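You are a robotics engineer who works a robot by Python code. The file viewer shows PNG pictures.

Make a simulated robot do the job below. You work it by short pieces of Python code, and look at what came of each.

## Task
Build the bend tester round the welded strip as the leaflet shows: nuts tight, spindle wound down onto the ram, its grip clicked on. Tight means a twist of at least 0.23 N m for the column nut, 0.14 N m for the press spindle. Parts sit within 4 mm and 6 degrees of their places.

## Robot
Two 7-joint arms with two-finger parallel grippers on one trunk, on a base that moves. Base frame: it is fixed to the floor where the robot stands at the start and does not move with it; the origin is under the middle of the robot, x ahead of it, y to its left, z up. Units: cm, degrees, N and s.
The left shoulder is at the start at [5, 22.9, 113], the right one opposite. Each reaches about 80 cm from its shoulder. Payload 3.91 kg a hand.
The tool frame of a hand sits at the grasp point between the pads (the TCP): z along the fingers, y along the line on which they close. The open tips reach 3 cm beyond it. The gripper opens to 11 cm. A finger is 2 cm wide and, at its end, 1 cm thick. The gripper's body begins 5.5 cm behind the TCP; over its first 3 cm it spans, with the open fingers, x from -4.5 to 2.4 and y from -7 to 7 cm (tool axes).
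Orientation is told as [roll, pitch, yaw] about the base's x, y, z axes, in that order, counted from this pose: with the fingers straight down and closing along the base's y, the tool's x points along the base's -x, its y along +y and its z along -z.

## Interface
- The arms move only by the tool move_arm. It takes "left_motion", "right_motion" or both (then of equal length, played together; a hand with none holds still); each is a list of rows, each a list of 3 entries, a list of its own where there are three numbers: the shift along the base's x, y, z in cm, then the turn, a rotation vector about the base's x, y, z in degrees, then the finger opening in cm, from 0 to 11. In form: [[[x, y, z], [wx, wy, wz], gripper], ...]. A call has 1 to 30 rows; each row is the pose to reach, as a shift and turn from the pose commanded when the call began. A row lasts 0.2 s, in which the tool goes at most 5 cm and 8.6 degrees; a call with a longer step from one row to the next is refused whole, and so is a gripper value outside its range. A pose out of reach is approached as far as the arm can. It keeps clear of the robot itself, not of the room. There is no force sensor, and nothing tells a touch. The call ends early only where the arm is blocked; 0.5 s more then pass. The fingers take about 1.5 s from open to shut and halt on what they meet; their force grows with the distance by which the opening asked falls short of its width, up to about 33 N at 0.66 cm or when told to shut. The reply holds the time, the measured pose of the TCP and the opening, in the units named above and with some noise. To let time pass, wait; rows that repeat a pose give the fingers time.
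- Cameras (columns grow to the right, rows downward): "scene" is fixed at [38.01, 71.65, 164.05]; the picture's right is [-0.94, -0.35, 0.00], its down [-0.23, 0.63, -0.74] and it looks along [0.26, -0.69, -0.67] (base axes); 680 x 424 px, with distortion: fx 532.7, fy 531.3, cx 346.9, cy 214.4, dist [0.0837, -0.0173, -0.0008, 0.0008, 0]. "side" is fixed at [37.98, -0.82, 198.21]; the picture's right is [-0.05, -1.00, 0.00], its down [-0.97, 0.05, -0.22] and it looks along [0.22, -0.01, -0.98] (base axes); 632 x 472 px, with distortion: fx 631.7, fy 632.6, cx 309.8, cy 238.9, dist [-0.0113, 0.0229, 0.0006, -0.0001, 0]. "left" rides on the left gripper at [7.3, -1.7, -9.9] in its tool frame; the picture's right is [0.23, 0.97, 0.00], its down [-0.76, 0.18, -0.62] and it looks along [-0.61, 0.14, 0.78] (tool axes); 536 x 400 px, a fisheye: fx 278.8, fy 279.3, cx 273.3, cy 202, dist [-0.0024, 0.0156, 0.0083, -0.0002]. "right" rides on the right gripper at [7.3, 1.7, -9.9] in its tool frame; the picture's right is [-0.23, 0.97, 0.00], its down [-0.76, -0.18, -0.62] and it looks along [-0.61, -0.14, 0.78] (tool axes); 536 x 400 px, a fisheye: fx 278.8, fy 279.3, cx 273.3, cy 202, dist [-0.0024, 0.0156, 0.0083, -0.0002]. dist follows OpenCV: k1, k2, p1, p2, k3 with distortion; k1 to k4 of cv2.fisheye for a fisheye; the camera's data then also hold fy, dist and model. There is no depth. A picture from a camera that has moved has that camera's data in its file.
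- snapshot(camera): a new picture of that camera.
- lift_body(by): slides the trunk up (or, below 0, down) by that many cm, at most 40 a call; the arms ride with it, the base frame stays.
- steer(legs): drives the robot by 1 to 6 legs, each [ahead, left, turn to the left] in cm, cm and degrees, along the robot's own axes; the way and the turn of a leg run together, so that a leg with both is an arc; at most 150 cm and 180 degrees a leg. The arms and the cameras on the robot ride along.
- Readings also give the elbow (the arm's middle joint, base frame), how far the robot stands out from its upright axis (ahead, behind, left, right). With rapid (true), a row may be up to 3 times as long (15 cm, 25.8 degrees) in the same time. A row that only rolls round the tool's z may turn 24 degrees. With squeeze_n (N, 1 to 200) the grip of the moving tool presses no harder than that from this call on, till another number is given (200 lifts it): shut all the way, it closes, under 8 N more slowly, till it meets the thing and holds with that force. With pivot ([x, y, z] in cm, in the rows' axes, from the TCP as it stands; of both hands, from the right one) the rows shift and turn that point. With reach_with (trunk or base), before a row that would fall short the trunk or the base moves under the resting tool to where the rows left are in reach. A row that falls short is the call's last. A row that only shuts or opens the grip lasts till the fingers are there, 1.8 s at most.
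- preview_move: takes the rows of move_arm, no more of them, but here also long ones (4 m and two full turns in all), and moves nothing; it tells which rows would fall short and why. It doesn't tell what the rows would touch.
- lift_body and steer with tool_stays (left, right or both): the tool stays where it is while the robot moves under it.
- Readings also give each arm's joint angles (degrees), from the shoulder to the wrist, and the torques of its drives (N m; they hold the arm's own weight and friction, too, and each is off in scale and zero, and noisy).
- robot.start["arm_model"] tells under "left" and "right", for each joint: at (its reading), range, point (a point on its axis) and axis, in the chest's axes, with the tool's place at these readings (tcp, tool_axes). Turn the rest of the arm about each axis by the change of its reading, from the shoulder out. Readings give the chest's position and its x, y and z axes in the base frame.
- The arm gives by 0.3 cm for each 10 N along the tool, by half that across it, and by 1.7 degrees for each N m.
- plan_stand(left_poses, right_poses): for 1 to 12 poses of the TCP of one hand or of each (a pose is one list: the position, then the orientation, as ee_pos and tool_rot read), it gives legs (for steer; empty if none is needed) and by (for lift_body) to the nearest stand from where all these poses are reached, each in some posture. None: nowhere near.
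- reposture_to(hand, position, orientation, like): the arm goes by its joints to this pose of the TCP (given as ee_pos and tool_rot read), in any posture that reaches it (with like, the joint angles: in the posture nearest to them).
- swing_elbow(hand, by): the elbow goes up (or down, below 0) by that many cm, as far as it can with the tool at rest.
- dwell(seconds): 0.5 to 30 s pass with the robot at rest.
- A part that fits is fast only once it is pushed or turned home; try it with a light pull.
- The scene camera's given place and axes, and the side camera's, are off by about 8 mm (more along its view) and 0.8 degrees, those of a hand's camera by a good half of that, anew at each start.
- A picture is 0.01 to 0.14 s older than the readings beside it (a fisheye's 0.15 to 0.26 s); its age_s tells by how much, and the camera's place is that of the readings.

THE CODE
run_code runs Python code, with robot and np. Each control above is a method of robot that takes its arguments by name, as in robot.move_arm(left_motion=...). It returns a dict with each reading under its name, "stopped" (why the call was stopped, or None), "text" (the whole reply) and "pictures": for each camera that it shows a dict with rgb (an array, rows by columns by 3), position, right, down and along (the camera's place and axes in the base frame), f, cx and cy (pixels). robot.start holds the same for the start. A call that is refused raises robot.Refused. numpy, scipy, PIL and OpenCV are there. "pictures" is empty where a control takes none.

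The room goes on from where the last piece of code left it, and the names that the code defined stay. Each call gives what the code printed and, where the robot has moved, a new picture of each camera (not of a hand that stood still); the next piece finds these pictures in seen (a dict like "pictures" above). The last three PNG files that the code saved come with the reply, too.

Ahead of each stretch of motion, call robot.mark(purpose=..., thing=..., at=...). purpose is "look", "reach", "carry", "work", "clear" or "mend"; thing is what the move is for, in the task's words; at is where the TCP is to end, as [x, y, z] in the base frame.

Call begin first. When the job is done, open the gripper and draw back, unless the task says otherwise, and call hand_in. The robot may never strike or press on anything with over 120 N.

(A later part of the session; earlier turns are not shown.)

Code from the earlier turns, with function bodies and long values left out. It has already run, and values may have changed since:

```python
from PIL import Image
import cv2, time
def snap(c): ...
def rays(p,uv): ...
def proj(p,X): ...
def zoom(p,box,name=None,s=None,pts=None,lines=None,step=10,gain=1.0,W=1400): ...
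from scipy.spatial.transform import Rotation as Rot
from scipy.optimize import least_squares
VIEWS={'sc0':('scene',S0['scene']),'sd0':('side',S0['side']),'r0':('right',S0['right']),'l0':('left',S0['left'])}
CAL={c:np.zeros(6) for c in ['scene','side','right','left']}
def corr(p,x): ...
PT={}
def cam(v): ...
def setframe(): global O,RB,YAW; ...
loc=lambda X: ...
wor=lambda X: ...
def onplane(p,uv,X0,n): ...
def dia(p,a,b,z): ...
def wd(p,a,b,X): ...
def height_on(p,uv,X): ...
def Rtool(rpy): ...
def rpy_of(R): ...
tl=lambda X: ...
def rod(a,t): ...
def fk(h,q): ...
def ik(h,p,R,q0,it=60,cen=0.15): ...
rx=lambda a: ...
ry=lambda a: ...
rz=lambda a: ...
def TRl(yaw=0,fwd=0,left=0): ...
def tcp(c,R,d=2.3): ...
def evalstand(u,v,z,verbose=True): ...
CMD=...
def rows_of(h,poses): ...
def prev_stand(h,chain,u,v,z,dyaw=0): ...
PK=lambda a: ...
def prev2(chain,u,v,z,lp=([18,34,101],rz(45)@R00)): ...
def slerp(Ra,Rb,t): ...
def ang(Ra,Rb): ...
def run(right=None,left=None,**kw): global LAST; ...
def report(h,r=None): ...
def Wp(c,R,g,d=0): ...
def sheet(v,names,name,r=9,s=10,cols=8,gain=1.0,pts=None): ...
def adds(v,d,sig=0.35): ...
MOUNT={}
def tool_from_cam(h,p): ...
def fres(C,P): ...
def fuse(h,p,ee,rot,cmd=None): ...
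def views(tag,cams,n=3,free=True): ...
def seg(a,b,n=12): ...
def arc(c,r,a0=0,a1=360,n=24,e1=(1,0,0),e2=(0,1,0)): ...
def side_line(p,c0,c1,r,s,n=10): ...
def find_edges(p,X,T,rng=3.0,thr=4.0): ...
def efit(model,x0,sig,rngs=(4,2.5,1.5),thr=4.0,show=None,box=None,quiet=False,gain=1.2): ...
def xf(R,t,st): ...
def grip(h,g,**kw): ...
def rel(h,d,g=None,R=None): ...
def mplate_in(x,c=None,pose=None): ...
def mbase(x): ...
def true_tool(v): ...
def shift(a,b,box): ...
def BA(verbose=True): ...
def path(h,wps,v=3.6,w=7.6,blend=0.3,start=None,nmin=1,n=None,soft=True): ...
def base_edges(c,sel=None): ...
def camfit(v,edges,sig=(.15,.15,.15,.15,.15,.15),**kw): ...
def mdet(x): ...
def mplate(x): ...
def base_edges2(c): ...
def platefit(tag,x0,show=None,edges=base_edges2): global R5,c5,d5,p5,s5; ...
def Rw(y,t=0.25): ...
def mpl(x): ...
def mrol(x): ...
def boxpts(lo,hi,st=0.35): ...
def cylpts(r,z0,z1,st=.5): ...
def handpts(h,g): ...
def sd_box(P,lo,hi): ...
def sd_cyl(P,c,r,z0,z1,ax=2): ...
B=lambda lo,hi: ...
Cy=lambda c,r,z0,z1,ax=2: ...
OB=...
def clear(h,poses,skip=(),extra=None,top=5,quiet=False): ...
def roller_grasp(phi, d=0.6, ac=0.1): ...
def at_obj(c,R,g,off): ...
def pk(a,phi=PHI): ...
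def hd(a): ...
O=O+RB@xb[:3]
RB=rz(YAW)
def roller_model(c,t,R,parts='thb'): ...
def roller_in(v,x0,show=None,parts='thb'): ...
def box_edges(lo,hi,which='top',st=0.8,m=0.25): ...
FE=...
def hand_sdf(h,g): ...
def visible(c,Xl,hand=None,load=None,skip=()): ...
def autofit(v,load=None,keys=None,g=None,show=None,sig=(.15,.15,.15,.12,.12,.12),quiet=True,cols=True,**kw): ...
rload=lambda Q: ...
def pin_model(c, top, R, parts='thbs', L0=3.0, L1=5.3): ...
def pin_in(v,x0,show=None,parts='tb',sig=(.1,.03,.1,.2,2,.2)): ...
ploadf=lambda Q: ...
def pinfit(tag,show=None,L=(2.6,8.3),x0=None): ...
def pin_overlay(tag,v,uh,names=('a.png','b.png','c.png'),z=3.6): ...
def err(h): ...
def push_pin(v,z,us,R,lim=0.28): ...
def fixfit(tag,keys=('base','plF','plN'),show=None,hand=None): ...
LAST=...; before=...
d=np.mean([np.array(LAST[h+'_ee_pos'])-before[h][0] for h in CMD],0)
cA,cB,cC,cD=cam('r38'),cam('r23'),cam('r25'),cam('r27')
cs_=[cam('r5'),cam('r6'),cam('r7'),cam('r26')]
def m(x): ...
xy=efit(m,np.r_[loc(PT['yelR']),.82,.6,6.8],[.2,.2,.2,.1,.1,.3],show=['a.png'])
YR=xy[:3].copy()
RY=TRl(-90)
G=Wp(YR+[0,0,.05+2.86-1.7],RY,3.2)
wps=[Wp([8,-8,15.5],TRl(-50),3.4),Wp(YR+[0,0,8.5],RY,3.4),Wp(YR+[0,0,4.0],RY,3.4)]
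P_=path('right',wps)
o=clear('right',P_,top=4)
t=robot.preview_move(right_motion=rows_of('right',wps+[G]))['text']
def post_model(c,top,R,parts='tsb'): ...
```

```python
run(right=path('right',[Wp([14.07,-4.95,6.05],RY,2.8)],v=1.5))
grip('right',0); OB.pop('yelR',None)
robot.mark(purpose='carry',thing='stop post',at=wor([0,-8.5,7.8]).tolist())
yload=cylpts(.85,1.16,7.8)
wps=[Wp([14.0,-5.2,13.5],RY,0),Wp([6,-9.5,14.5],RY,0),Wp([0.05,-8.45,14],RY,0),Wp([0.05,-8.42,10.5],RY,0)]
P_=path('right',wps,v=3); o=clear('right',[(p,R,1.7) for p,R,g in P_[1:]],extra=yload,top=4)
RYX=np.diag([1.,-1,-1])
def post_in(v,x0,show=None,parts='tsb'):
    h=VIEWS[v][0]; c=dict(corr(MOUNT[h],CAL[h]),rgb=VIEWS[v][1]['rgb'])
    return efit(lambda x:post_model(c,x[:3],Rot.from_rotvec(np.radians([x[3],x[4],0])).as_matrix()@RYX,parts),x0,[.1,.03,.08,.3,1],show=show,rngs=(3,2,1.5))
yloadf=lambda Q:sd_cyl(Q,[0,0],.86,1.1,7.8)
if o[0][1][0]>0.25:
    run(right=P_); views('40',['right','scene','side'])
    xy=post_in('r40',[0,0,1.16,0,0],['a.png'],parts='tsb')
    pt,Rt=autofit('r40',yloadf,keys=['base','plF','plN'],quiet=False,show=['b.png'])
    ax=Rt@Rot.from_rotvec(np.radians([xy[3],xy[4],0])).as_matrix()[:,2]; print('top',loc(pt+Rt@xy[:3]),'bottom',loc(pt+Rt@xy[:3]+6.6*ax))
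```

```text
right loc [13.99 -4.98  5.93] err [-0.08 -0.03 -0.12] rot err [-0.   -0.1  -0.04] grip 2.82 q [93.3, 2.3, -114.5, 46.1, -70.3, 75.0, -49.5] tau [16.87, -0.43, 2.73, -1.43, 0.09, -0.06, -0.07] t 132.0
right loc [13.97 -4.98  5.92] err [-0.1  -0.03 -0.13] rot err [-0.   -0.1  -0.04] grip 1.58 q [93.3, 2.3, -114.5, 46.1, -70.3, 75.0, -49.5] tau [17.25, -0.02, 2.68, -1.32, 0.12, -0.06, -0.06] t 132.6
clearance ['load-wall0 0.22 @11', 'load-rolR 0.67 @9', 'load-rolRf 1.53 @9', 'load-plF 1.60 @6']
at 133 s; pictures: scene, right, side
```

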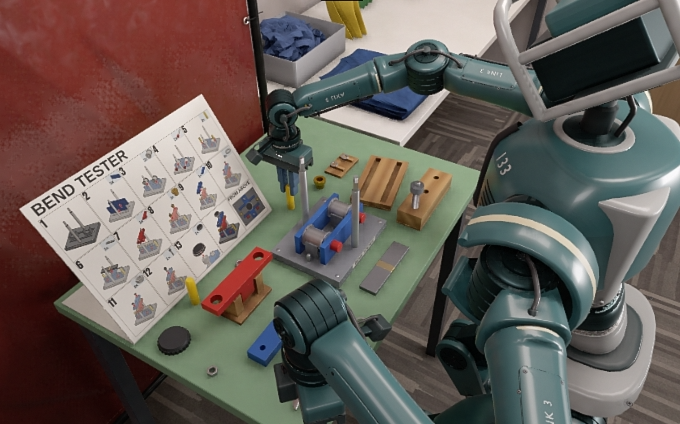

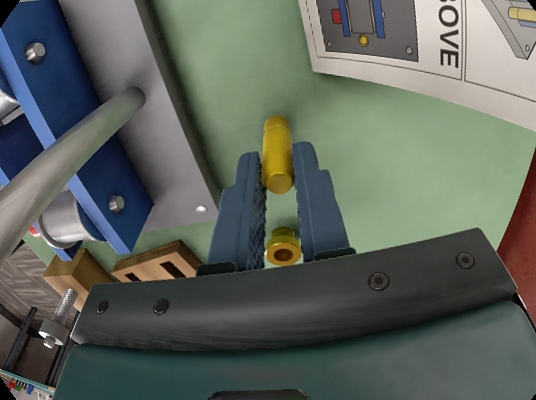

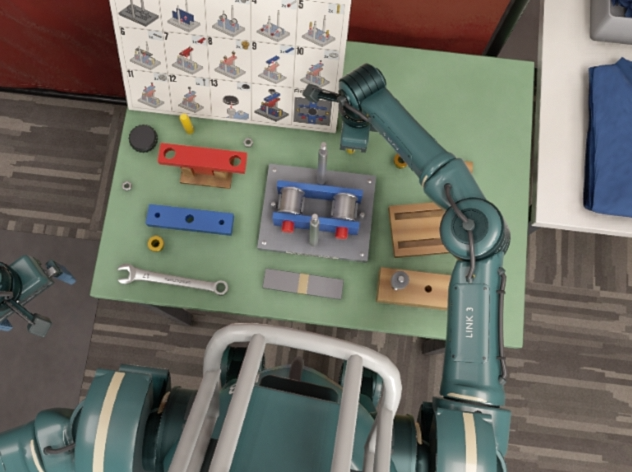

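```python
wps=[Wp([14.0,-5.2,13.5],RY,0),Wp([6,-9.5,14.5],RY,0),Wp([0.05,-8.6,14],RY,0),Wp([0.05,-8.45,11.9],RY,0)]
P_=path('right',wps,v=3); o=clear('right',[(p,R,1.7) for p,R,g in P_[1:]],extra=yload,top=4)
run(right=P_); views('40',['right','scene','side'])
xy=post_in('r40',[0,0,1.1,0,0],['a.png'],parts='tsb')
pt,Rt=autofit('r40',yloadf,keys=['base','plF','plN'],quiet=False,show=['b.png'])
ax=Rt@Rot.from_rotvec(np.radians([xy[3],xy[4],0])).as_matrix()[:,2]; print('top',loc(pt+Rt@xy[:3]),'bottom',loc(pt+Rt@xy[:3]+6.6*ax))
```

```text
clearance ['load-wall0 0.63 @11', 'load-rolR 0.78 @11', 'load-rolRf 1.58 @11', 'load-plF 1.64 @11']
right loc [ 0.17 -8.59 11.86] err [ 0.12 -0.14 -0.04] rot err [-0.   -0.1  -0.04] grip 1.58 q [111.1, 23.5, -117.4, 98.1, -72.5, 69.7, -23.1] tau [13.28, -0.39, 4.11, -0.94, -0.05, -0.13, -0.02] t 135.5
fit [-0.009 -0.013  1.114  0.343  0.431] +- [0.048 0.017 0.062 0.191 0.276]
 edges [(10, -0.1), (8, 0.11), (6, 0.39), (10, -0.03)]
zoom None origin 247 100 scale 8
fit [-0.111  0.093  0.058  0.168  0.118  0.1  ] +- [0.022 0.019 0.012 0.052 0.063 0.052]
 edges [(19, -0.04), (15, 0.11), (11, 0.1), (2, -0.05), (8, 0.18), (9, -0.1), (4, 0.27), (2, -0.21), (12, -0.14), (7, 0.06), (5, -0.1), (12, -0.37), (12, 0.19)]
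zoom None origin 2 0 scale 2
r40 tool loc [-0.01 -8.6  11.83] vs cmd [-0.06 -0.15 -0.07] rot [ 0.16 -0.28 -0.03]
top [-0.02 -8.6  10.72] bottom [-0.03 -8.54  4.12]
at 136 s; pictures: scene, right, side, a.png, b.png
```

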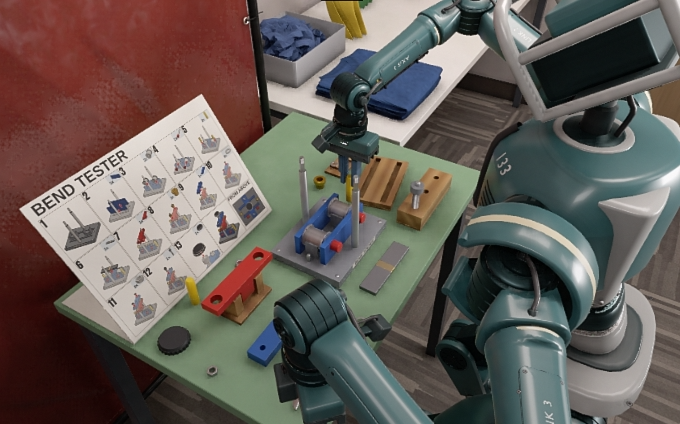

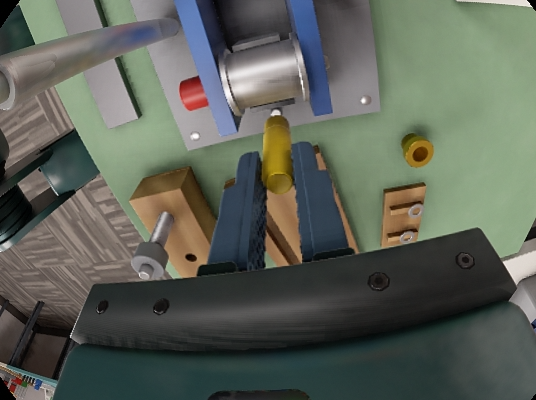

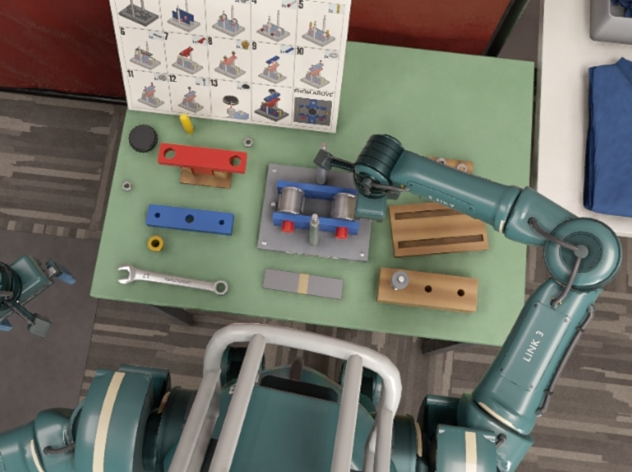

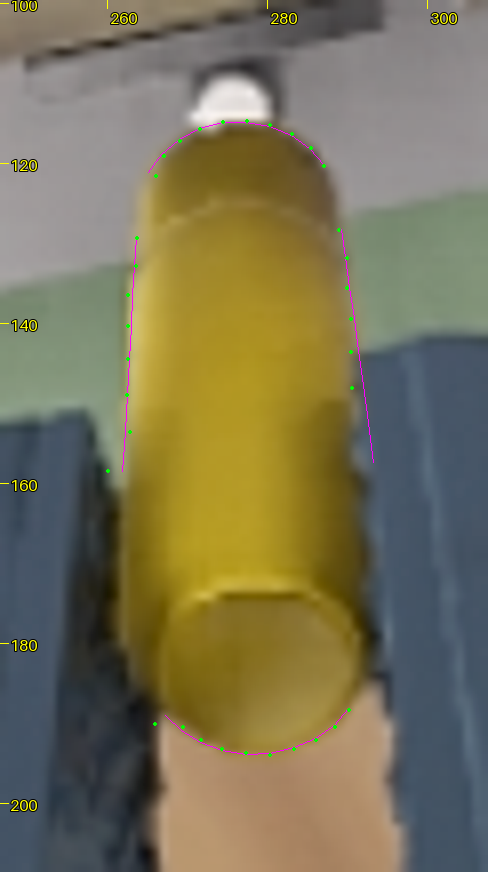

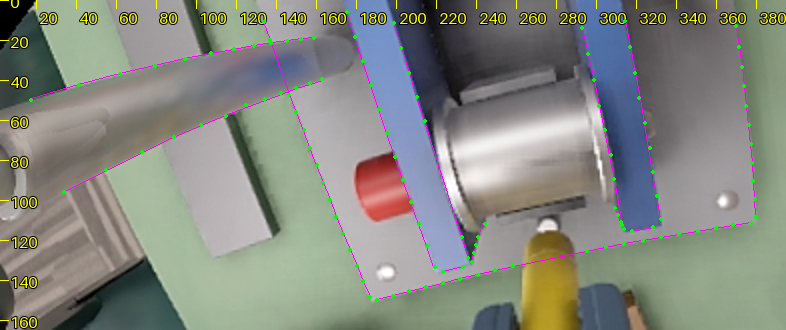

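```python
FE['walls']=[seg([-1.2,v,3.66],[1.2,v,3.66],4) for v in(-3,-2.65,2.65,3)]
pt,Rt=autofit('r40',yloadf,keys=['base'],quiet=False)
print('bottom',loc(pt+Rt@xy[:3]+6.6*ax))
c=cam('r40')
zoom(c,(256,95,296,130),'a.png',s=24,gain=1.0,lines=[proj(c,wor(arc([0,-8.5,1.7],.35,0,359)[0])),proj(c,wor(arc([0,-8.5,1.55],.48,0,359)[0]))])
```

```text
fit [ 0.001  0.069  0.072  0.124 -0.055 -0.055] +- [0.044 0.021 0.016 0.053 0.096 0.069]
 edges [(19, -0.04), (15, -0.07), (11, 0.04), (12, -0.33), (12, 0.11)]
r40 tool loc [ 0.06 -8.61 11.81] vs cmd [ 0.01 -0.16 -0.09] rot [ 0.17 -0.04 -0.02]
bottom [ 0.04 -8.55  4.09]
zoom a.png origin 256 95 scale 24
at 136 s; pictures: a.png
```

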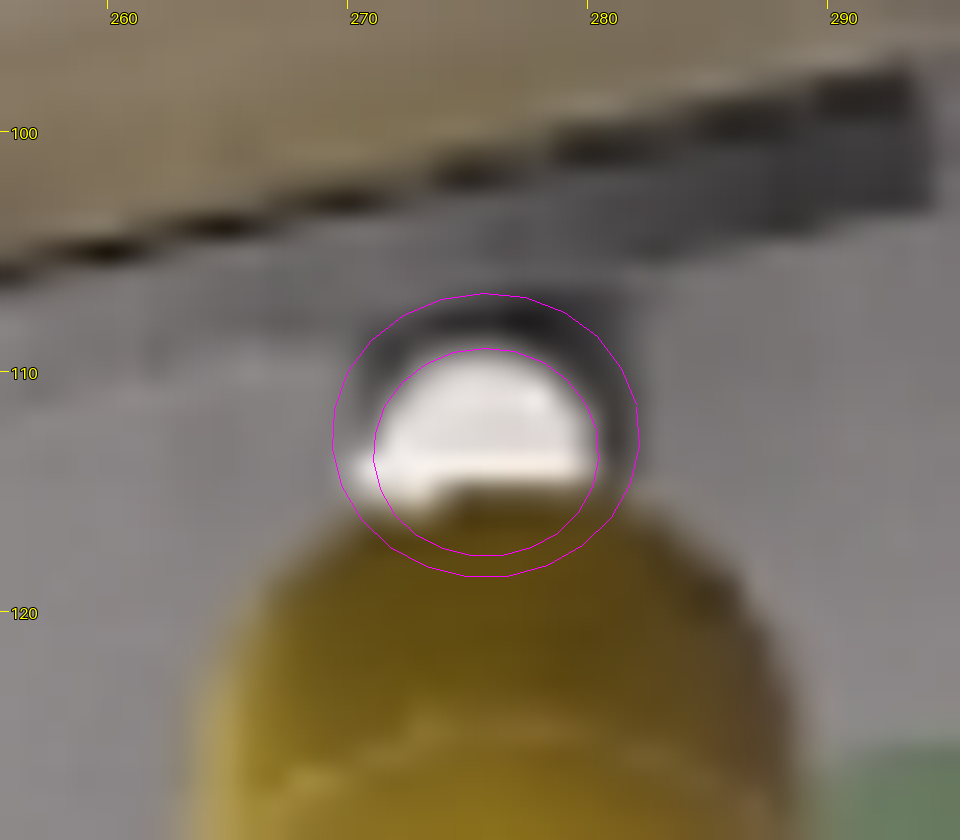

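```python
robot.mark(purpose='work',thing='stop post',at=wor([0,-8.5,7.7]).tolist())
U,V=0.01,-8.40
run(right=path('right',[Wp([U,V,10.0],RY,0),Wp([U,V,9.0],RY,0)],v=0.7)); e=err('right'); print(e)
if e[2]<0.2:
    run(right=path('right',[Wp([U,V,7.55],RY,0)],v=0.4)); print(err('right'))
views('41',['right','scene','side'],free=False)
xy2=post_in('r41',xy,['a.png'],parts='t')
pt,Rt=autofit('r41',yloadf,keys=['base']); print('top',loc(pt+Rt@xy2[:3]))
```

```text
right loc [ 0.04 -8.49  8.86] err [ 0.03 -0.09 -0.14] rot err [-0.   -0.1  -0.04] grip 1.58 q [108.0, 22.7, -118.9, 97.8, -75.4, 66.9, -22.0] tau [13.81, -0.21, 4.22, -0.92, 0.1, -0.08, -0.04] t 137.2
[ 0.03 -0.09 -0.14]
right loc [ 0.01 -8.39  7.91] err [-0.    0.01  0.36] rot err [-0.2  -0.3  -0.04] grip 1.58 q [106.9, 22.4, -119.4, 97.4, -76.4, 66.2, -21.7] tau [9.76, -1.07, 1.97, -0.51, -0.07, -0.43, -0.05] t 138.9
[-0.    0.01  0.36]
fit [-0.048  0.034  1.112  0.332  0.501] +- [0.054 0.02  0.07  0.3   1.   ]
 edges [(10, -0.0)]
zoom None origin 253 174 scale 20
r41 tool loc [ 0.01 -8.49  7.91] vs cmd [ 0.   -0.09  0.36] rot [ 0.06 -0.18 -0.  ]
top [ 0.05 -8.53  6.8 ]
at 139 s; pictures: scene, right, side, a.png
```

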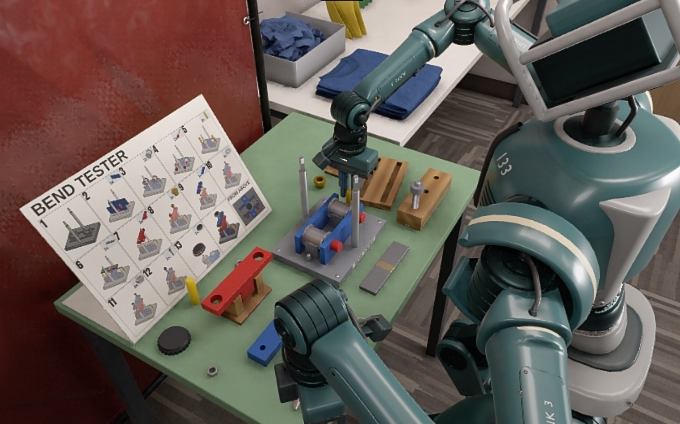

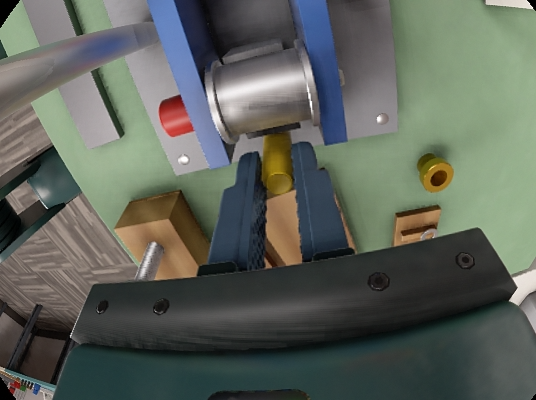

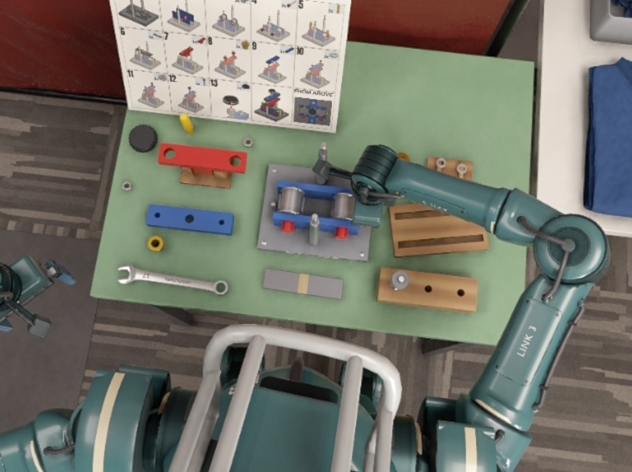

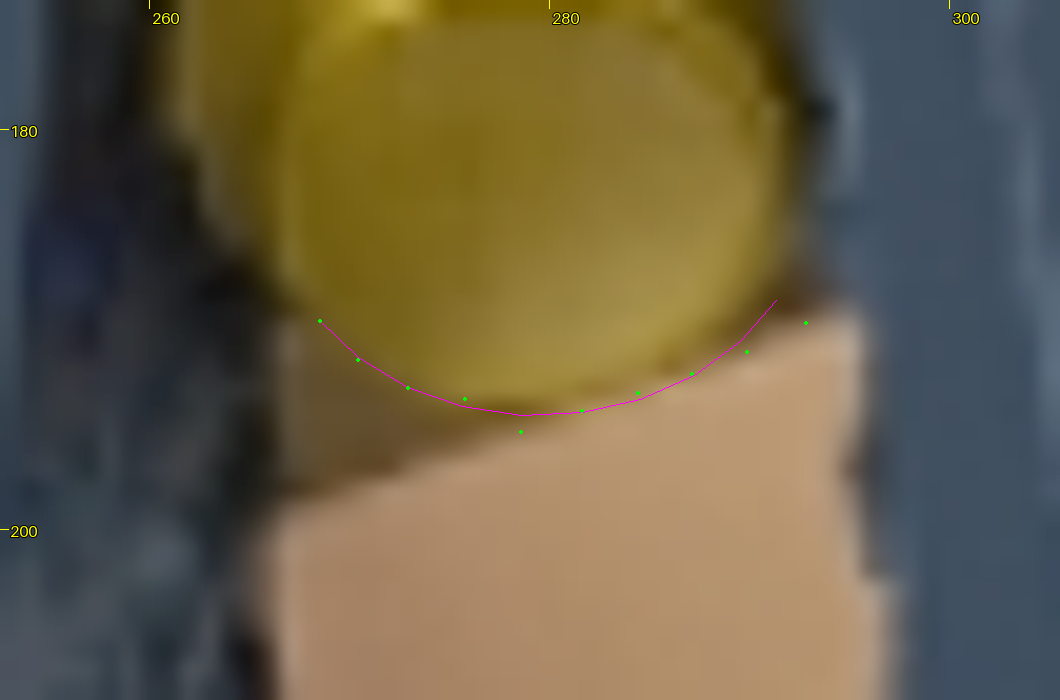

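```python
c=cam('r33'); c1=cam('r37')
x=efit(lambda x:[(q,)+xf(RB,O,seg([-8.5,a,x[0]],[-8.5,b,x[0]],12)) for q,a,b in((cam('r34'),-9,9),(c1,-9,9))],[-1.85],[.3],rngs=(3,2),show=['b.png'])
run(right=path('right',[Wp([U,V,7.0],RY,0)],v=0.25)); print(err('right'))
views('42',['right','scene'],free=False)
pt,Rt=autofit('r42',yloadf,keys=['base'])
print(shift(VIEWS['r41'][1]['rgb'],VIEWS['r42'][1]['rgb'],(266,165,290,192)))
```

```text
fit [-1.863] +- [0.01]
 edges [(12, 0.34), (12, -0.1)]
zoom None origin 26 9 scale 3
right loc [-0.01 -8.39  7.91] err [-0.02  0.01  0.91] rot err [ 0.   -0.4   0.06] grip 1.58 q [106.9, 22.4, -119.4, 97.5, -76.6, 66.1, -21.6] tau [5.27, -1.28, -0.28, 0.09, 0.01, -0.59, -0.05] t 140.4
[-0.02  0.01  0.91]
r42 tool loc [ 0.   -8.48  7.91] vs cmd [-0.01 -0.08  0.91] rot [ 0.08 -0.32 -0.  ]
[0.18 0.05]
at 140 s; pictures: scene, side, b.png
```

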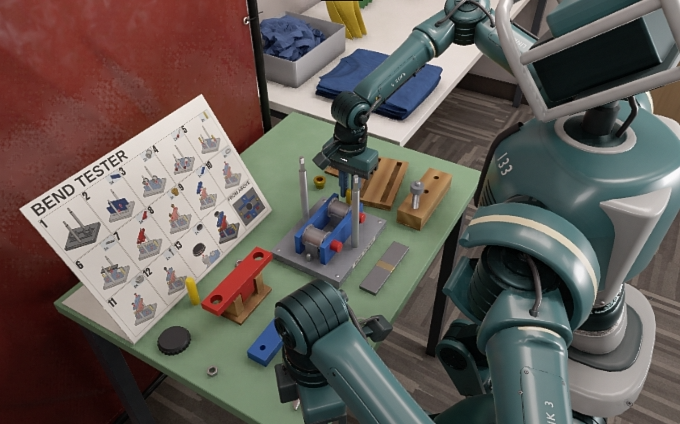

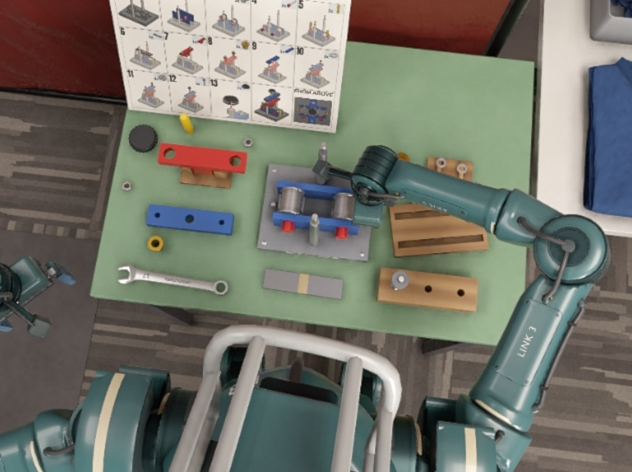

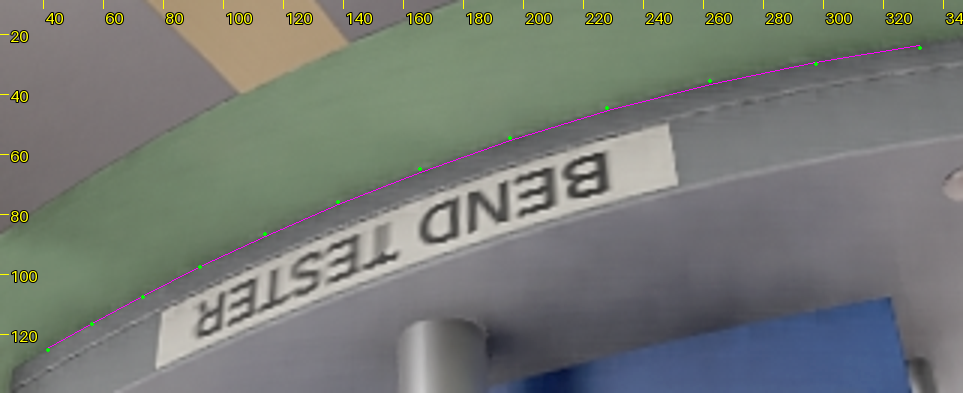

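```python
for c in ['side','scene','right']:
    p=snap(c) if True else None
    Image.fromarray(p['rgb']).resize((p['rgb'].shape[1]*2,p['rgb'].shape[0]*2),Image.BICUBIC).save(c+'.png')
print({k:np.round(loc(v),2) for k,v in PT.items() if k in ('yelL','stFL','stFR','stNL','stNR','ramL','ramR','chL','chM','chR','bushR','bushL','nutR','nutL','wash1','wash2','grip')})
print(list(PT.keys())); print(list(VIEWS.keys()))
```

```text
{'bushL': array([-10.06,  29.68,   0.41]), 'bushR': array([ 12.27, -15.16,   0.4 ]), 'chL': array([-4.48, 30.37,  0.04]), 'chM': array([-4.43, 24.16,  0.04]), 'chR': array([-4.39, 17.95,  0.04]), 'grip': array([10.96, 36.34, -0.53]), 'nutL': array([ 0.97, 37.72, -1.24]), 'nutR': array([12.85, 15.42, -1.24]), 'ramL': array([ 6.4 , 28.79,  5.16]), 'ramR': array([ 6.41, 16.39,  5.16]), 'stFL': array([-12.06,   8.52,  -1.05]), 'stFR': array([-12.44,  -6.42,  -1.04]), 'stNL': array([-15.75,   8.51,  -1.04]), 'stNR': array([-16.08,  -6.39,  -1.05]), 'wash1': array([ 12.83, -22.96,  -0.21]), 'wash2': array([ 12.12, -27.1 ,  -0.22]), 'yelL': array([14.  , 27.51,  5.04])}
['bFL', 'bFR', 'bNL', 'bNR', 'boFL', 'boFR', 'boNL', 'boNR', 'bushL', 'bushR', 'cLF', 'cLN', 'cRF', 'cRN', 'chL', 'chM', 'chR', 'colF', 'colN', 'grip', 'nutL', 'nutR', 'pfLN', 'pfRF', 'pfRN', 'pin1', 'pin2', 'pnLF', 'pnLN', 'pnRF', 'pnRN', 'raLF', 'raLN', 'raRF', 'raRN', 'ramL', 'ramR', 'ring', 'rolF', 'rolN', 'sfFL', 'sfFR', 'snFL', 'snFR', 'snNL', 'snNR', 'spin', 'stFL', 'stFR', 'stNL', 'stNR', 'studL', 'studR', 'wash1', 'wash2', 'yelL', 'yelR']
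['sc0', 'sd0', 'r0', 'l0', 'r1', 'l1', 'r2', 'l2', 'r3', 'r4', 'r5', 'sc5', 'sd5', 'r6', 'sc6', 'sd6', 'r7', 'sc7', 'sd7', 'r8', 'sc8', 'sd8', 'r9', 'sc9', 'sd9', 'r10', 'sc10', 'sd10', 'r11', 'sc11', 'sd11', 'r12', 'sc12', 'sd12', 'r13', 'r14', 'sc14', 'sd14', 'r15', 'sc15', 'sd15', 'r16', 'sc16', 'sd16', 'r17', 'sc17', 'sd17', 'r18', 'sc18', 'sd18', 'r19', 'sc19', 'sd19', 'r20', 'sc20', 'sd20', 'r21', 'sc21', 'sd21', 'r22', 'sc22', 'sd22', 'r23', 'sc23', 'sd23', 'r24', 'r25', 'r26', 'sc26', 'sd26', 'r27', 'sc27', 'sd27', 'r28', 'r29', 'sc29', 'sd29', 'r30', 'sc30', 'sd30', 'r31', 'sc31', 'sd31', 'r32', 'sc32', 'sd32', 'r33', 'sc33', 'sd33', 'r34', 'sc34', 'sd34', 'r35', 'sc35', 'sd35', 'r36', 'sc36', 'sd36', 'r37', 'sc37', 'sd37', 'r38', 'l38', 'sc38', 'sd38', 'r39', 'sc39', 'sd39', 'r40', 'sc40', 'sd40', 'r41', 'sc41', 'sd41', 'r42', 'sc42']
at 140 s; pictures: side.png, scene.png, right.png
```

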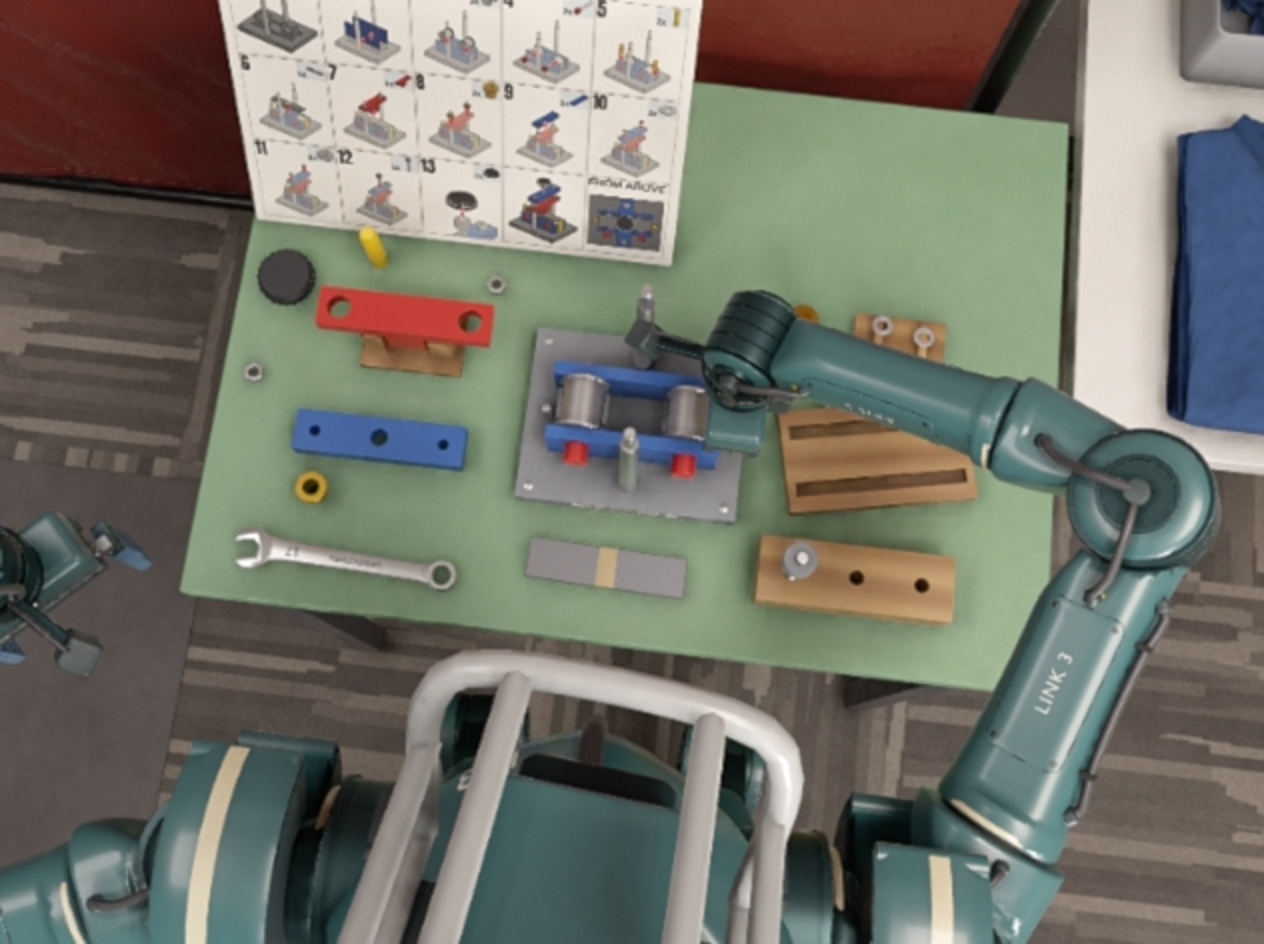

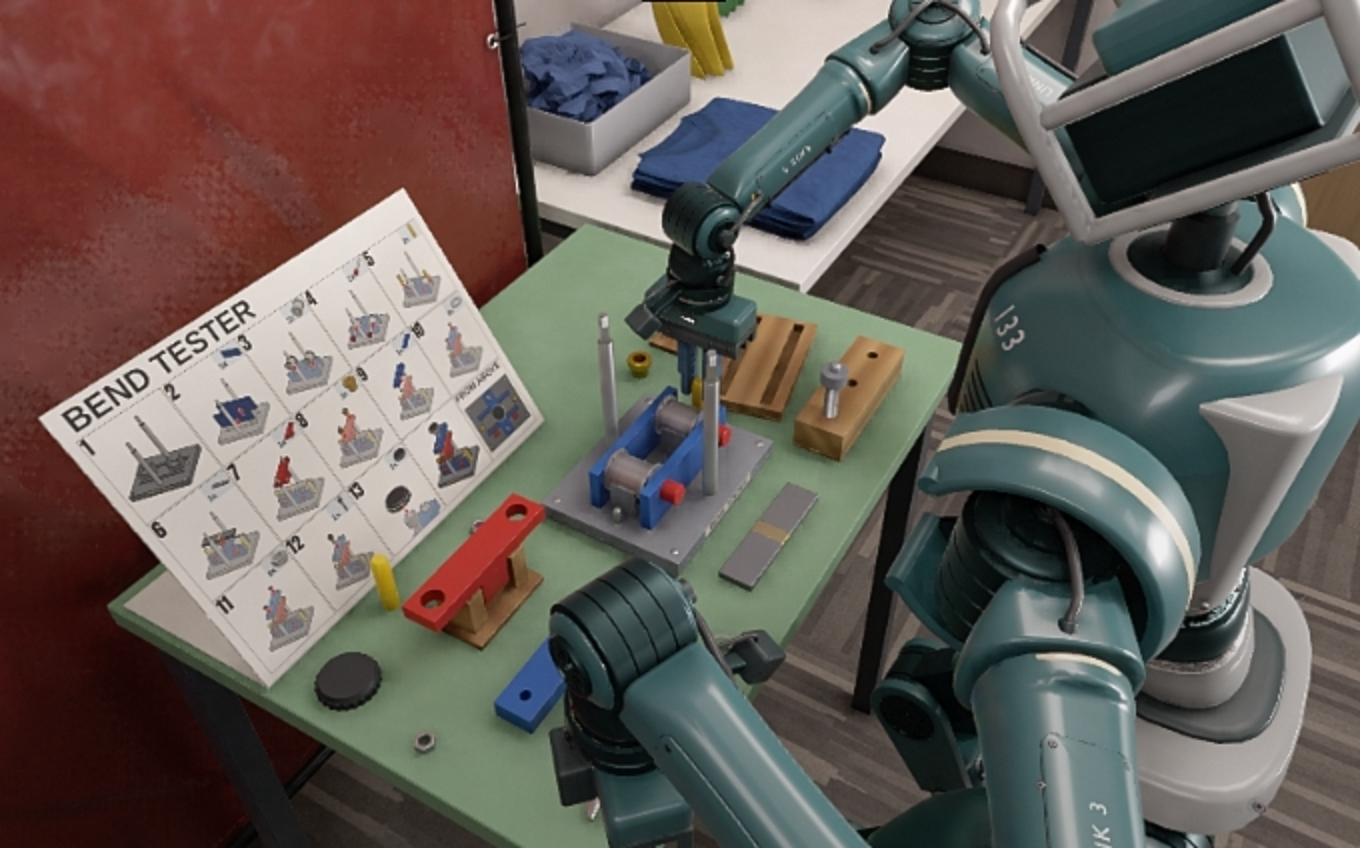

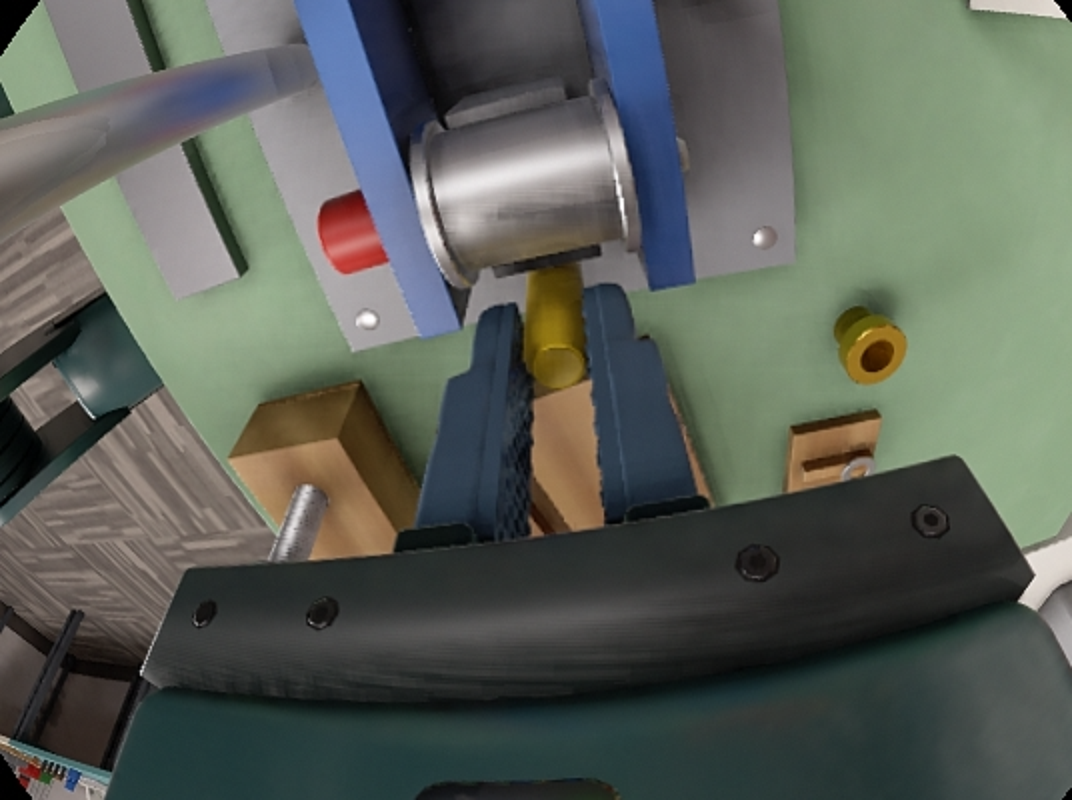

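```python
views('42b',['right'],free=False)
pt0,Rt0=autofit('r42b',yloadf,keys=['base'])
robot.mark(purpose='work',thing='yellow post (right): light pull check',at=list(wor([0,-8.45,8.15])))
run(right=path('right',[Wp([0.01,-8.40,8.22],RY,0)],n=3))
views('43',['right'],free=False)
pt1,Rt1=autofit('r43',yloadf,keys=['base'])
print((pt1-pt0)@RB)
a=VIEWS['r42b'][1]['rgb']; b=VIEWS['r43'][1]['rgb']
Image.fromarray(np.hstack([np.array(zoom(a,(220,100,340,220),s=6)),np.array(zoom(b,(220,100,340,220),s=6))])).save('a.png')
```

```text
r42b tool loc [-0.   -8.49  7.91] vs cmd [-0.01 -0.09  0.91] rot [ 0.08 -0.33 -0.01]
right loc [ 0.04 -8.58  8.11] err [ 0.03 -0.18 -0.11] rot err [ 0.1  -0.1  -0.04] grip 1.58 q [107.1, 22.7, -119.1, 97.8, -76.4, 66.3, -21.7] tau [13.93, -0.68, 4.23, -0.6, 0.3, 0.07, -0.04] t 141.4
r43 tool loc [ 0.01 -8.53  7.97] vs cmd [-0.   -0.13 -0.25] rot [ 0.26 -0.17  0.03]
[ 0.01 -0.04  0.06]
zoom None origin 220 100 scale 6
zoom None origin 220 100 scale 6
at 141 s; pictures: scene, side, a.png
```

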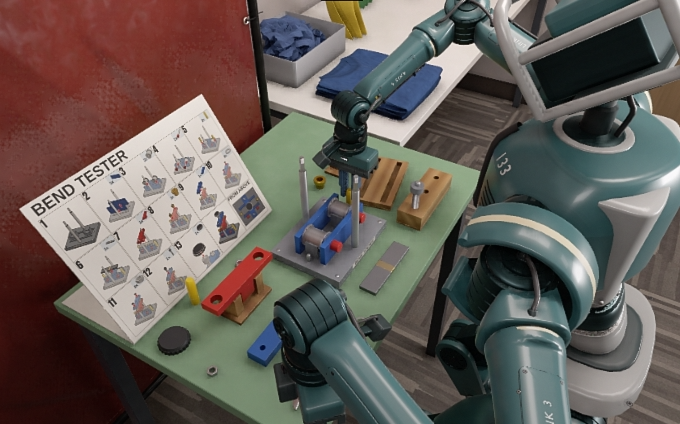

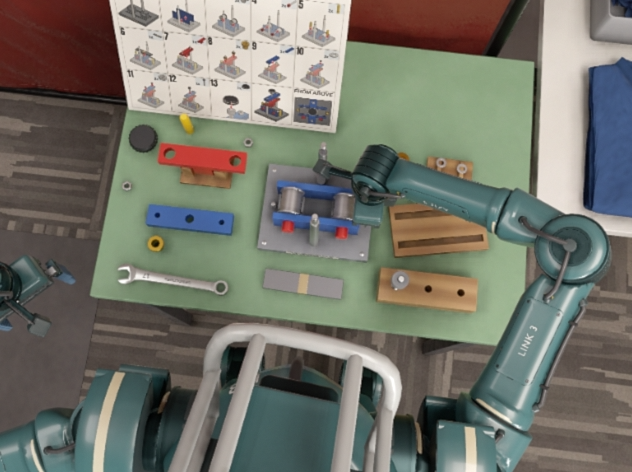

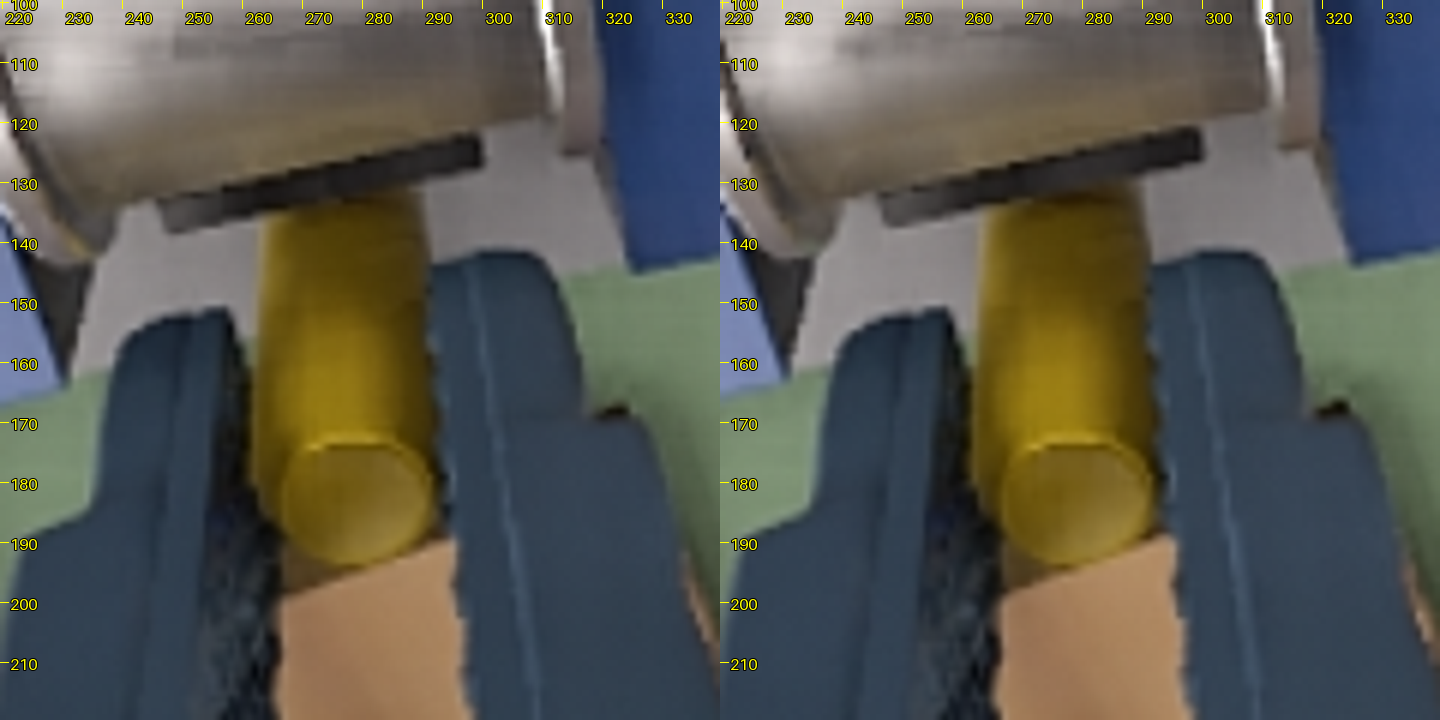

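```python
def cast(c,uv,skip=('leaflet','white')):
    d=rays(c,uv)@RB; o=loc(c['position']); t=np.full(len(d),3.0)
    F=[f for k,f in OB.items() if k not in skip]
    for i in range(60):
        P=o+d*t[:,None]; m=np.min([f(P) for f in F],0); t=np.minimum(t+m,150)
    return o+d*t[:,None],(np.abs(m)<0.02)&(t<70)
def relpose(v0,v1,ymax=215,g=None,load=None,show=None):
    h=VIEWS[v0][0]; c0=cam(v0); pt,Rt=true_tool(v0); g=LAST[h+'_grip_width'] if g is None else g
    A=cv2.cvtColor(VIEWS[v0][1]['rgb'],cv2.COLOR_RGB2GRAY).astype(np.float32); Bm=cv2.cvtColor(VIEWS[v1][1]['rgb'],cv2.COLOR_RGB2GRAY).astype(np.float32)
    A=cv2.GaussianBlur(A,(0,0),.9); Bm=cv2.GaussianBlur(Bm,(0,0),.9)
    G=np.hypot(cv2.Sobel(A,-1,1,0)/8,cv2.Sobel(A,-1,0,1)/8); ys,xs=np.nonzero(G>4); k=(ys<ymax)&(ys>4)&(xs>5)&(xs<530)&(np.hypot(xs-273,ys-202)<290); uv=np.c_[xs[k],ys[k]].astype(float)
    uv=uv[np.random.RandomState(0).permutation(len(uv))[:4000]]
    X,ok=cast(c0,uv); 
    D=rays(c0,uv); ts=np.arange(1,18,.25); Q=((c0['position']+D[:,None,:]*ts[None,:,None]).reshape(-1,3)-pt)@Rt
    m=hand_sdf(h,g)(Q); 
    if load is not None: m=np.minimum(m,load(Q))
    ok&=m.reshape(len(uv),-1).min(1)>0.35
    X=wor(X[ok]); uv=uv[ok]; a=A[uv[:,1].astype(int),uv[:,0].astype(int)]
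    from scipy.ndimage import map_coordinates as mc
    def camx(x):
        Rr=Rot.from_rotvec(np.radians(RB@x[3:6])).as_matrix(); q=dict(c0); q['position']=pt+RB@x[:3]+Rr@(c0['position']-pt)
        for k in('right','down','along'): q[k]=Rr@c0[k]
        return q
    def res(x):
        p=proj(camx(x),X); return (mc(Bm,[p[:,1],p[:,0]],order=1,mode='nearest')*(1+x[6])+x[7]-a)/2
    s=least_squares(res,np.zeros(8),loss='cauchy',diff_step=None,x_scale=[.1]*3+[.3]*3+[.02,2],jac=lambda x:np.array([(res(x+e)-res(x-e))/(2*e.sum()) for e in np.diag([.005]*3+[.02]*3+[.001,.1])]).T)
    with np.printoptions(precision=3): print('rel',v0,'->',v1,s.x[:6],'n',len(uv),'rms',np.median(np.abs(res(s.x)))*2)
    if show: zoom(c0,(0,0,536,400),show,s=2,pts=uv[::6],step=50)
    return s.x[:6]
relpose('r42b','r43',load=yloadf); relpose('r42','r42b',load=yloadf); relpose('r41','r42b',load=yloadf)
```

```text
rel r42b -> r43 [-0.006 -0.036  0.068  0.083  0.058  0.068] n 2887 rms 1.3453467283068576
rel r42 -> r42b [-0.    -0.    -0.     0.001 -0.    -0.001] n 2872 rms 0.18193718582477203
rel r41 -> r42b [-0.02   0.002 -0.004  0.01  -0.151 -0.011] n 2906 rms 1.0324433722334803
at 141 s; pictures: none, as the robot has not moved
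```

```python
run(right=path('right',[Wp([0.01,-8.40,8.45],RY,0)],n=3))
views('44',['right'],free=False)
relpose('r42b','r44',load=yloadf)
```

```text
right loc [ 0.08 -8.36  8.35] err [ 0.07  0.04 -0.1 ] rot err [ 0.1  -0.1  -0.04] grip 1.58 q [107.2, 22.7, -119.0, 97.7, -76.1, 66.6, -21.8] tau [13.74, 0.25, 4.28, -1.04, 0.19, -0.03, -0.09] t 142.0
rel r42b -> r44 [ 0.018 -0.025  0.357 -0.008  0.233  0.097] n 2887 rms 1.9340972164220034
at 142 s; pictures: scene, side
```

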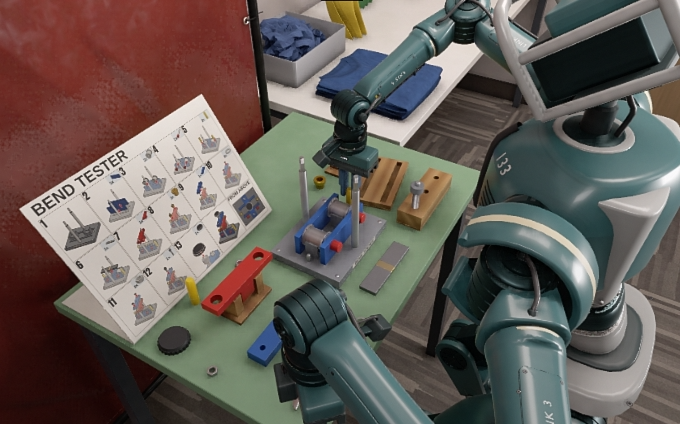

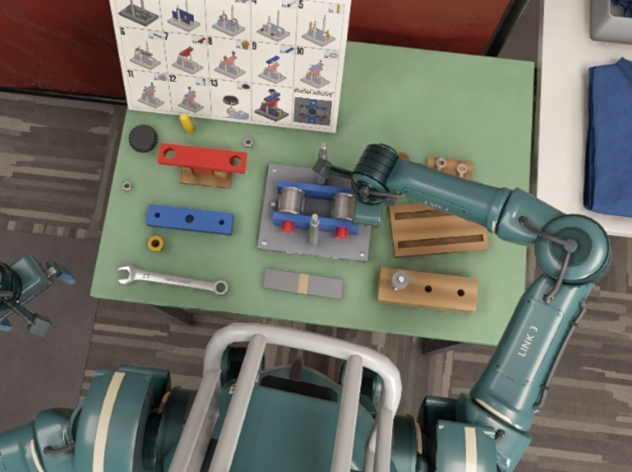

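```python
OB['postR']=Cy([0,-8.5],.85,0,6.8)
LY=TRl(90)
CORN=np.array([-.96,0,2.86])
RS=rz(-1.6)@TRl(-90,0,25)
hoverS=at_obj([-14.08,0.65-3.0,-1.77+6.5],RS,6.0,CORN)
st=Wp([0.01,-8.42,8.05],RY,2.2)
pr=path('right',[Wp([0.01,-8.42,12.5],RY,2.2),Wp([-8,-7.5,13],TRl(-90,0,12),4.5),hoverS],start=st,blend=.45,v=3.0)
clear('right',pr)
pl=path('left',[Wp([4,30,14],TRl(80),6),Wp([14.05,27.45,10.0],LY,5)],blend=.5)
clear('left',pl)
print(len(pr),len(pl))
print(robot.preview_move(right_motion=rows_of('right',[st]+pr))['text'])
print(robot.preview_move(left_motion=rows_of('left',pl))['text'])
```

```text
clearance ['finger-postR 0.24 @0', 'finger-rolRf 1.25 @0', 'finger-rolRn 1.25 @0', 'finger-plF 1.26 @0', 'finger-plN 1.27 @0']
clearance ['finger-ram 2.63 @12', 'finger-yelL 2.65 @13', 'finger-leaflet 3.75 @15', 'body-leaflet 6.09 @15', 'finger-table 8.92 @15']
12 16
every row is in reach
every row is in reach
at 142 s; pictures: scene, side
```

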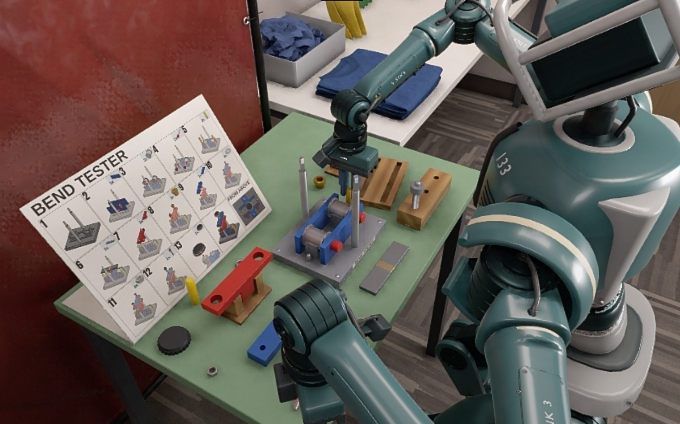

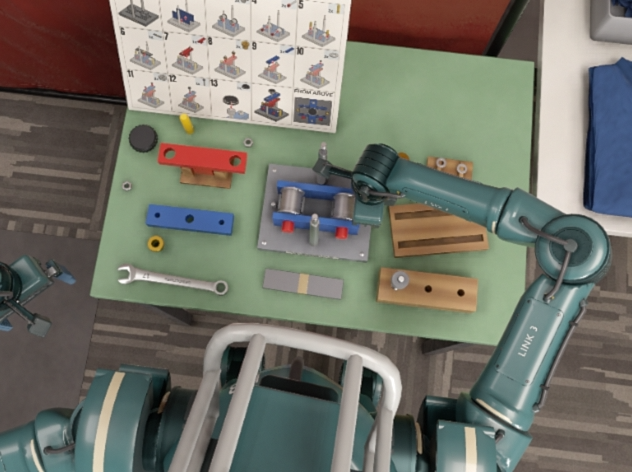

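```python
robot.mark(purpose='work',thing='yellow post (right): press home',at=list(wor([0,-8.45,7.9])))
run(right=path('right',[Wp([0.01,-8.42,7.0],RY,0)],n=4))
views('45',['right'],free=False); relpose('r42b','r45',load=yloadf)
robot.mark(purpose='clear',thing='yellow post (right)',at=list(wor([0,-8.45,12.5])))
run(right=[Wp([0.01,-8.42,7.7],RY,0),Wp([0.01,-8.42,8.0],RY,0),Wp([0.01,-8.42,8.0],RY,2.2)])
pr=path('right',[Wp([0.01,-8.42,12.5],RY,2.2),Wp([-8,-7.5,13],TRl(-90,0,12),4.5),hoverS],blend=.45,n=16)
robot.mark(purpose='reach',thing='yellow post (left)',at=list(wor([14.05,27.45,6.0])))
run(right=pr,left=pl)
views('46',['right','left','side','scene'])
for k in('l46','r46'): Image.fromarray(VIEWS[k][1]['rgb']).resize((1072,800),Image.BICUBIC).save(k+'.png')
```

```text
right loc [-0.07 -8.44  7.84] err [-0.08 -0.02  0.84] rot err [-0.   -0.1  -0.04] grip 1.58 q [106.6, 22.5, -119.1, 97.3, -76.6, 66.4, -21.8] tau [6.1, -1.63, 0.05, -0.31, -0.35, -0.74, 0.01] t 142.9
rel r42b -> r45 [ 0.006 -0.021 -0.001 -0.043  0.14   0.023] n 2887 rms 1.1234499926934234
right loc [ 0.05 -8.58  7.96] err [ 0.04 -0.16 -0.04] rot err [ 0.    0.   -0.04] grip 2.15 q [107.1, 22.3, -120.0, 97.5, -76.2, 65.6, -21.8] tau [13.55, -0.37, 4.13, -0.72, 0.0, -0.12, -0.03] t 143.8
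right loc [-14.15  -2.79   7.64] err [-0.06 -0.1  -0.09] rot err [-0.21 -0.27 -0.17] grip 6.01 q [105.6, 32.0, -119.4, 129.9, -97.9, 41.1, 10.0] tau [10.71, 0.03, 3.78, 0.27, 0.08, -0.33, -0.12] t 147.4
left loc [14.17 27.43  9.92] err [ 0.12 -0.02 -0.08] rot err [ 0.3  -0.2  -0.14] grip 5.08 q [85.5, 34.2, -85.3, 59.9, -94.6, 89.8, -64.7] tau [14.7, 0.27, 5.09, 0.9, 0.07, -0.14, 0.01] t 147.4
at 147 s; pictures: scene, right, left, side, l46.png, r46.png
```

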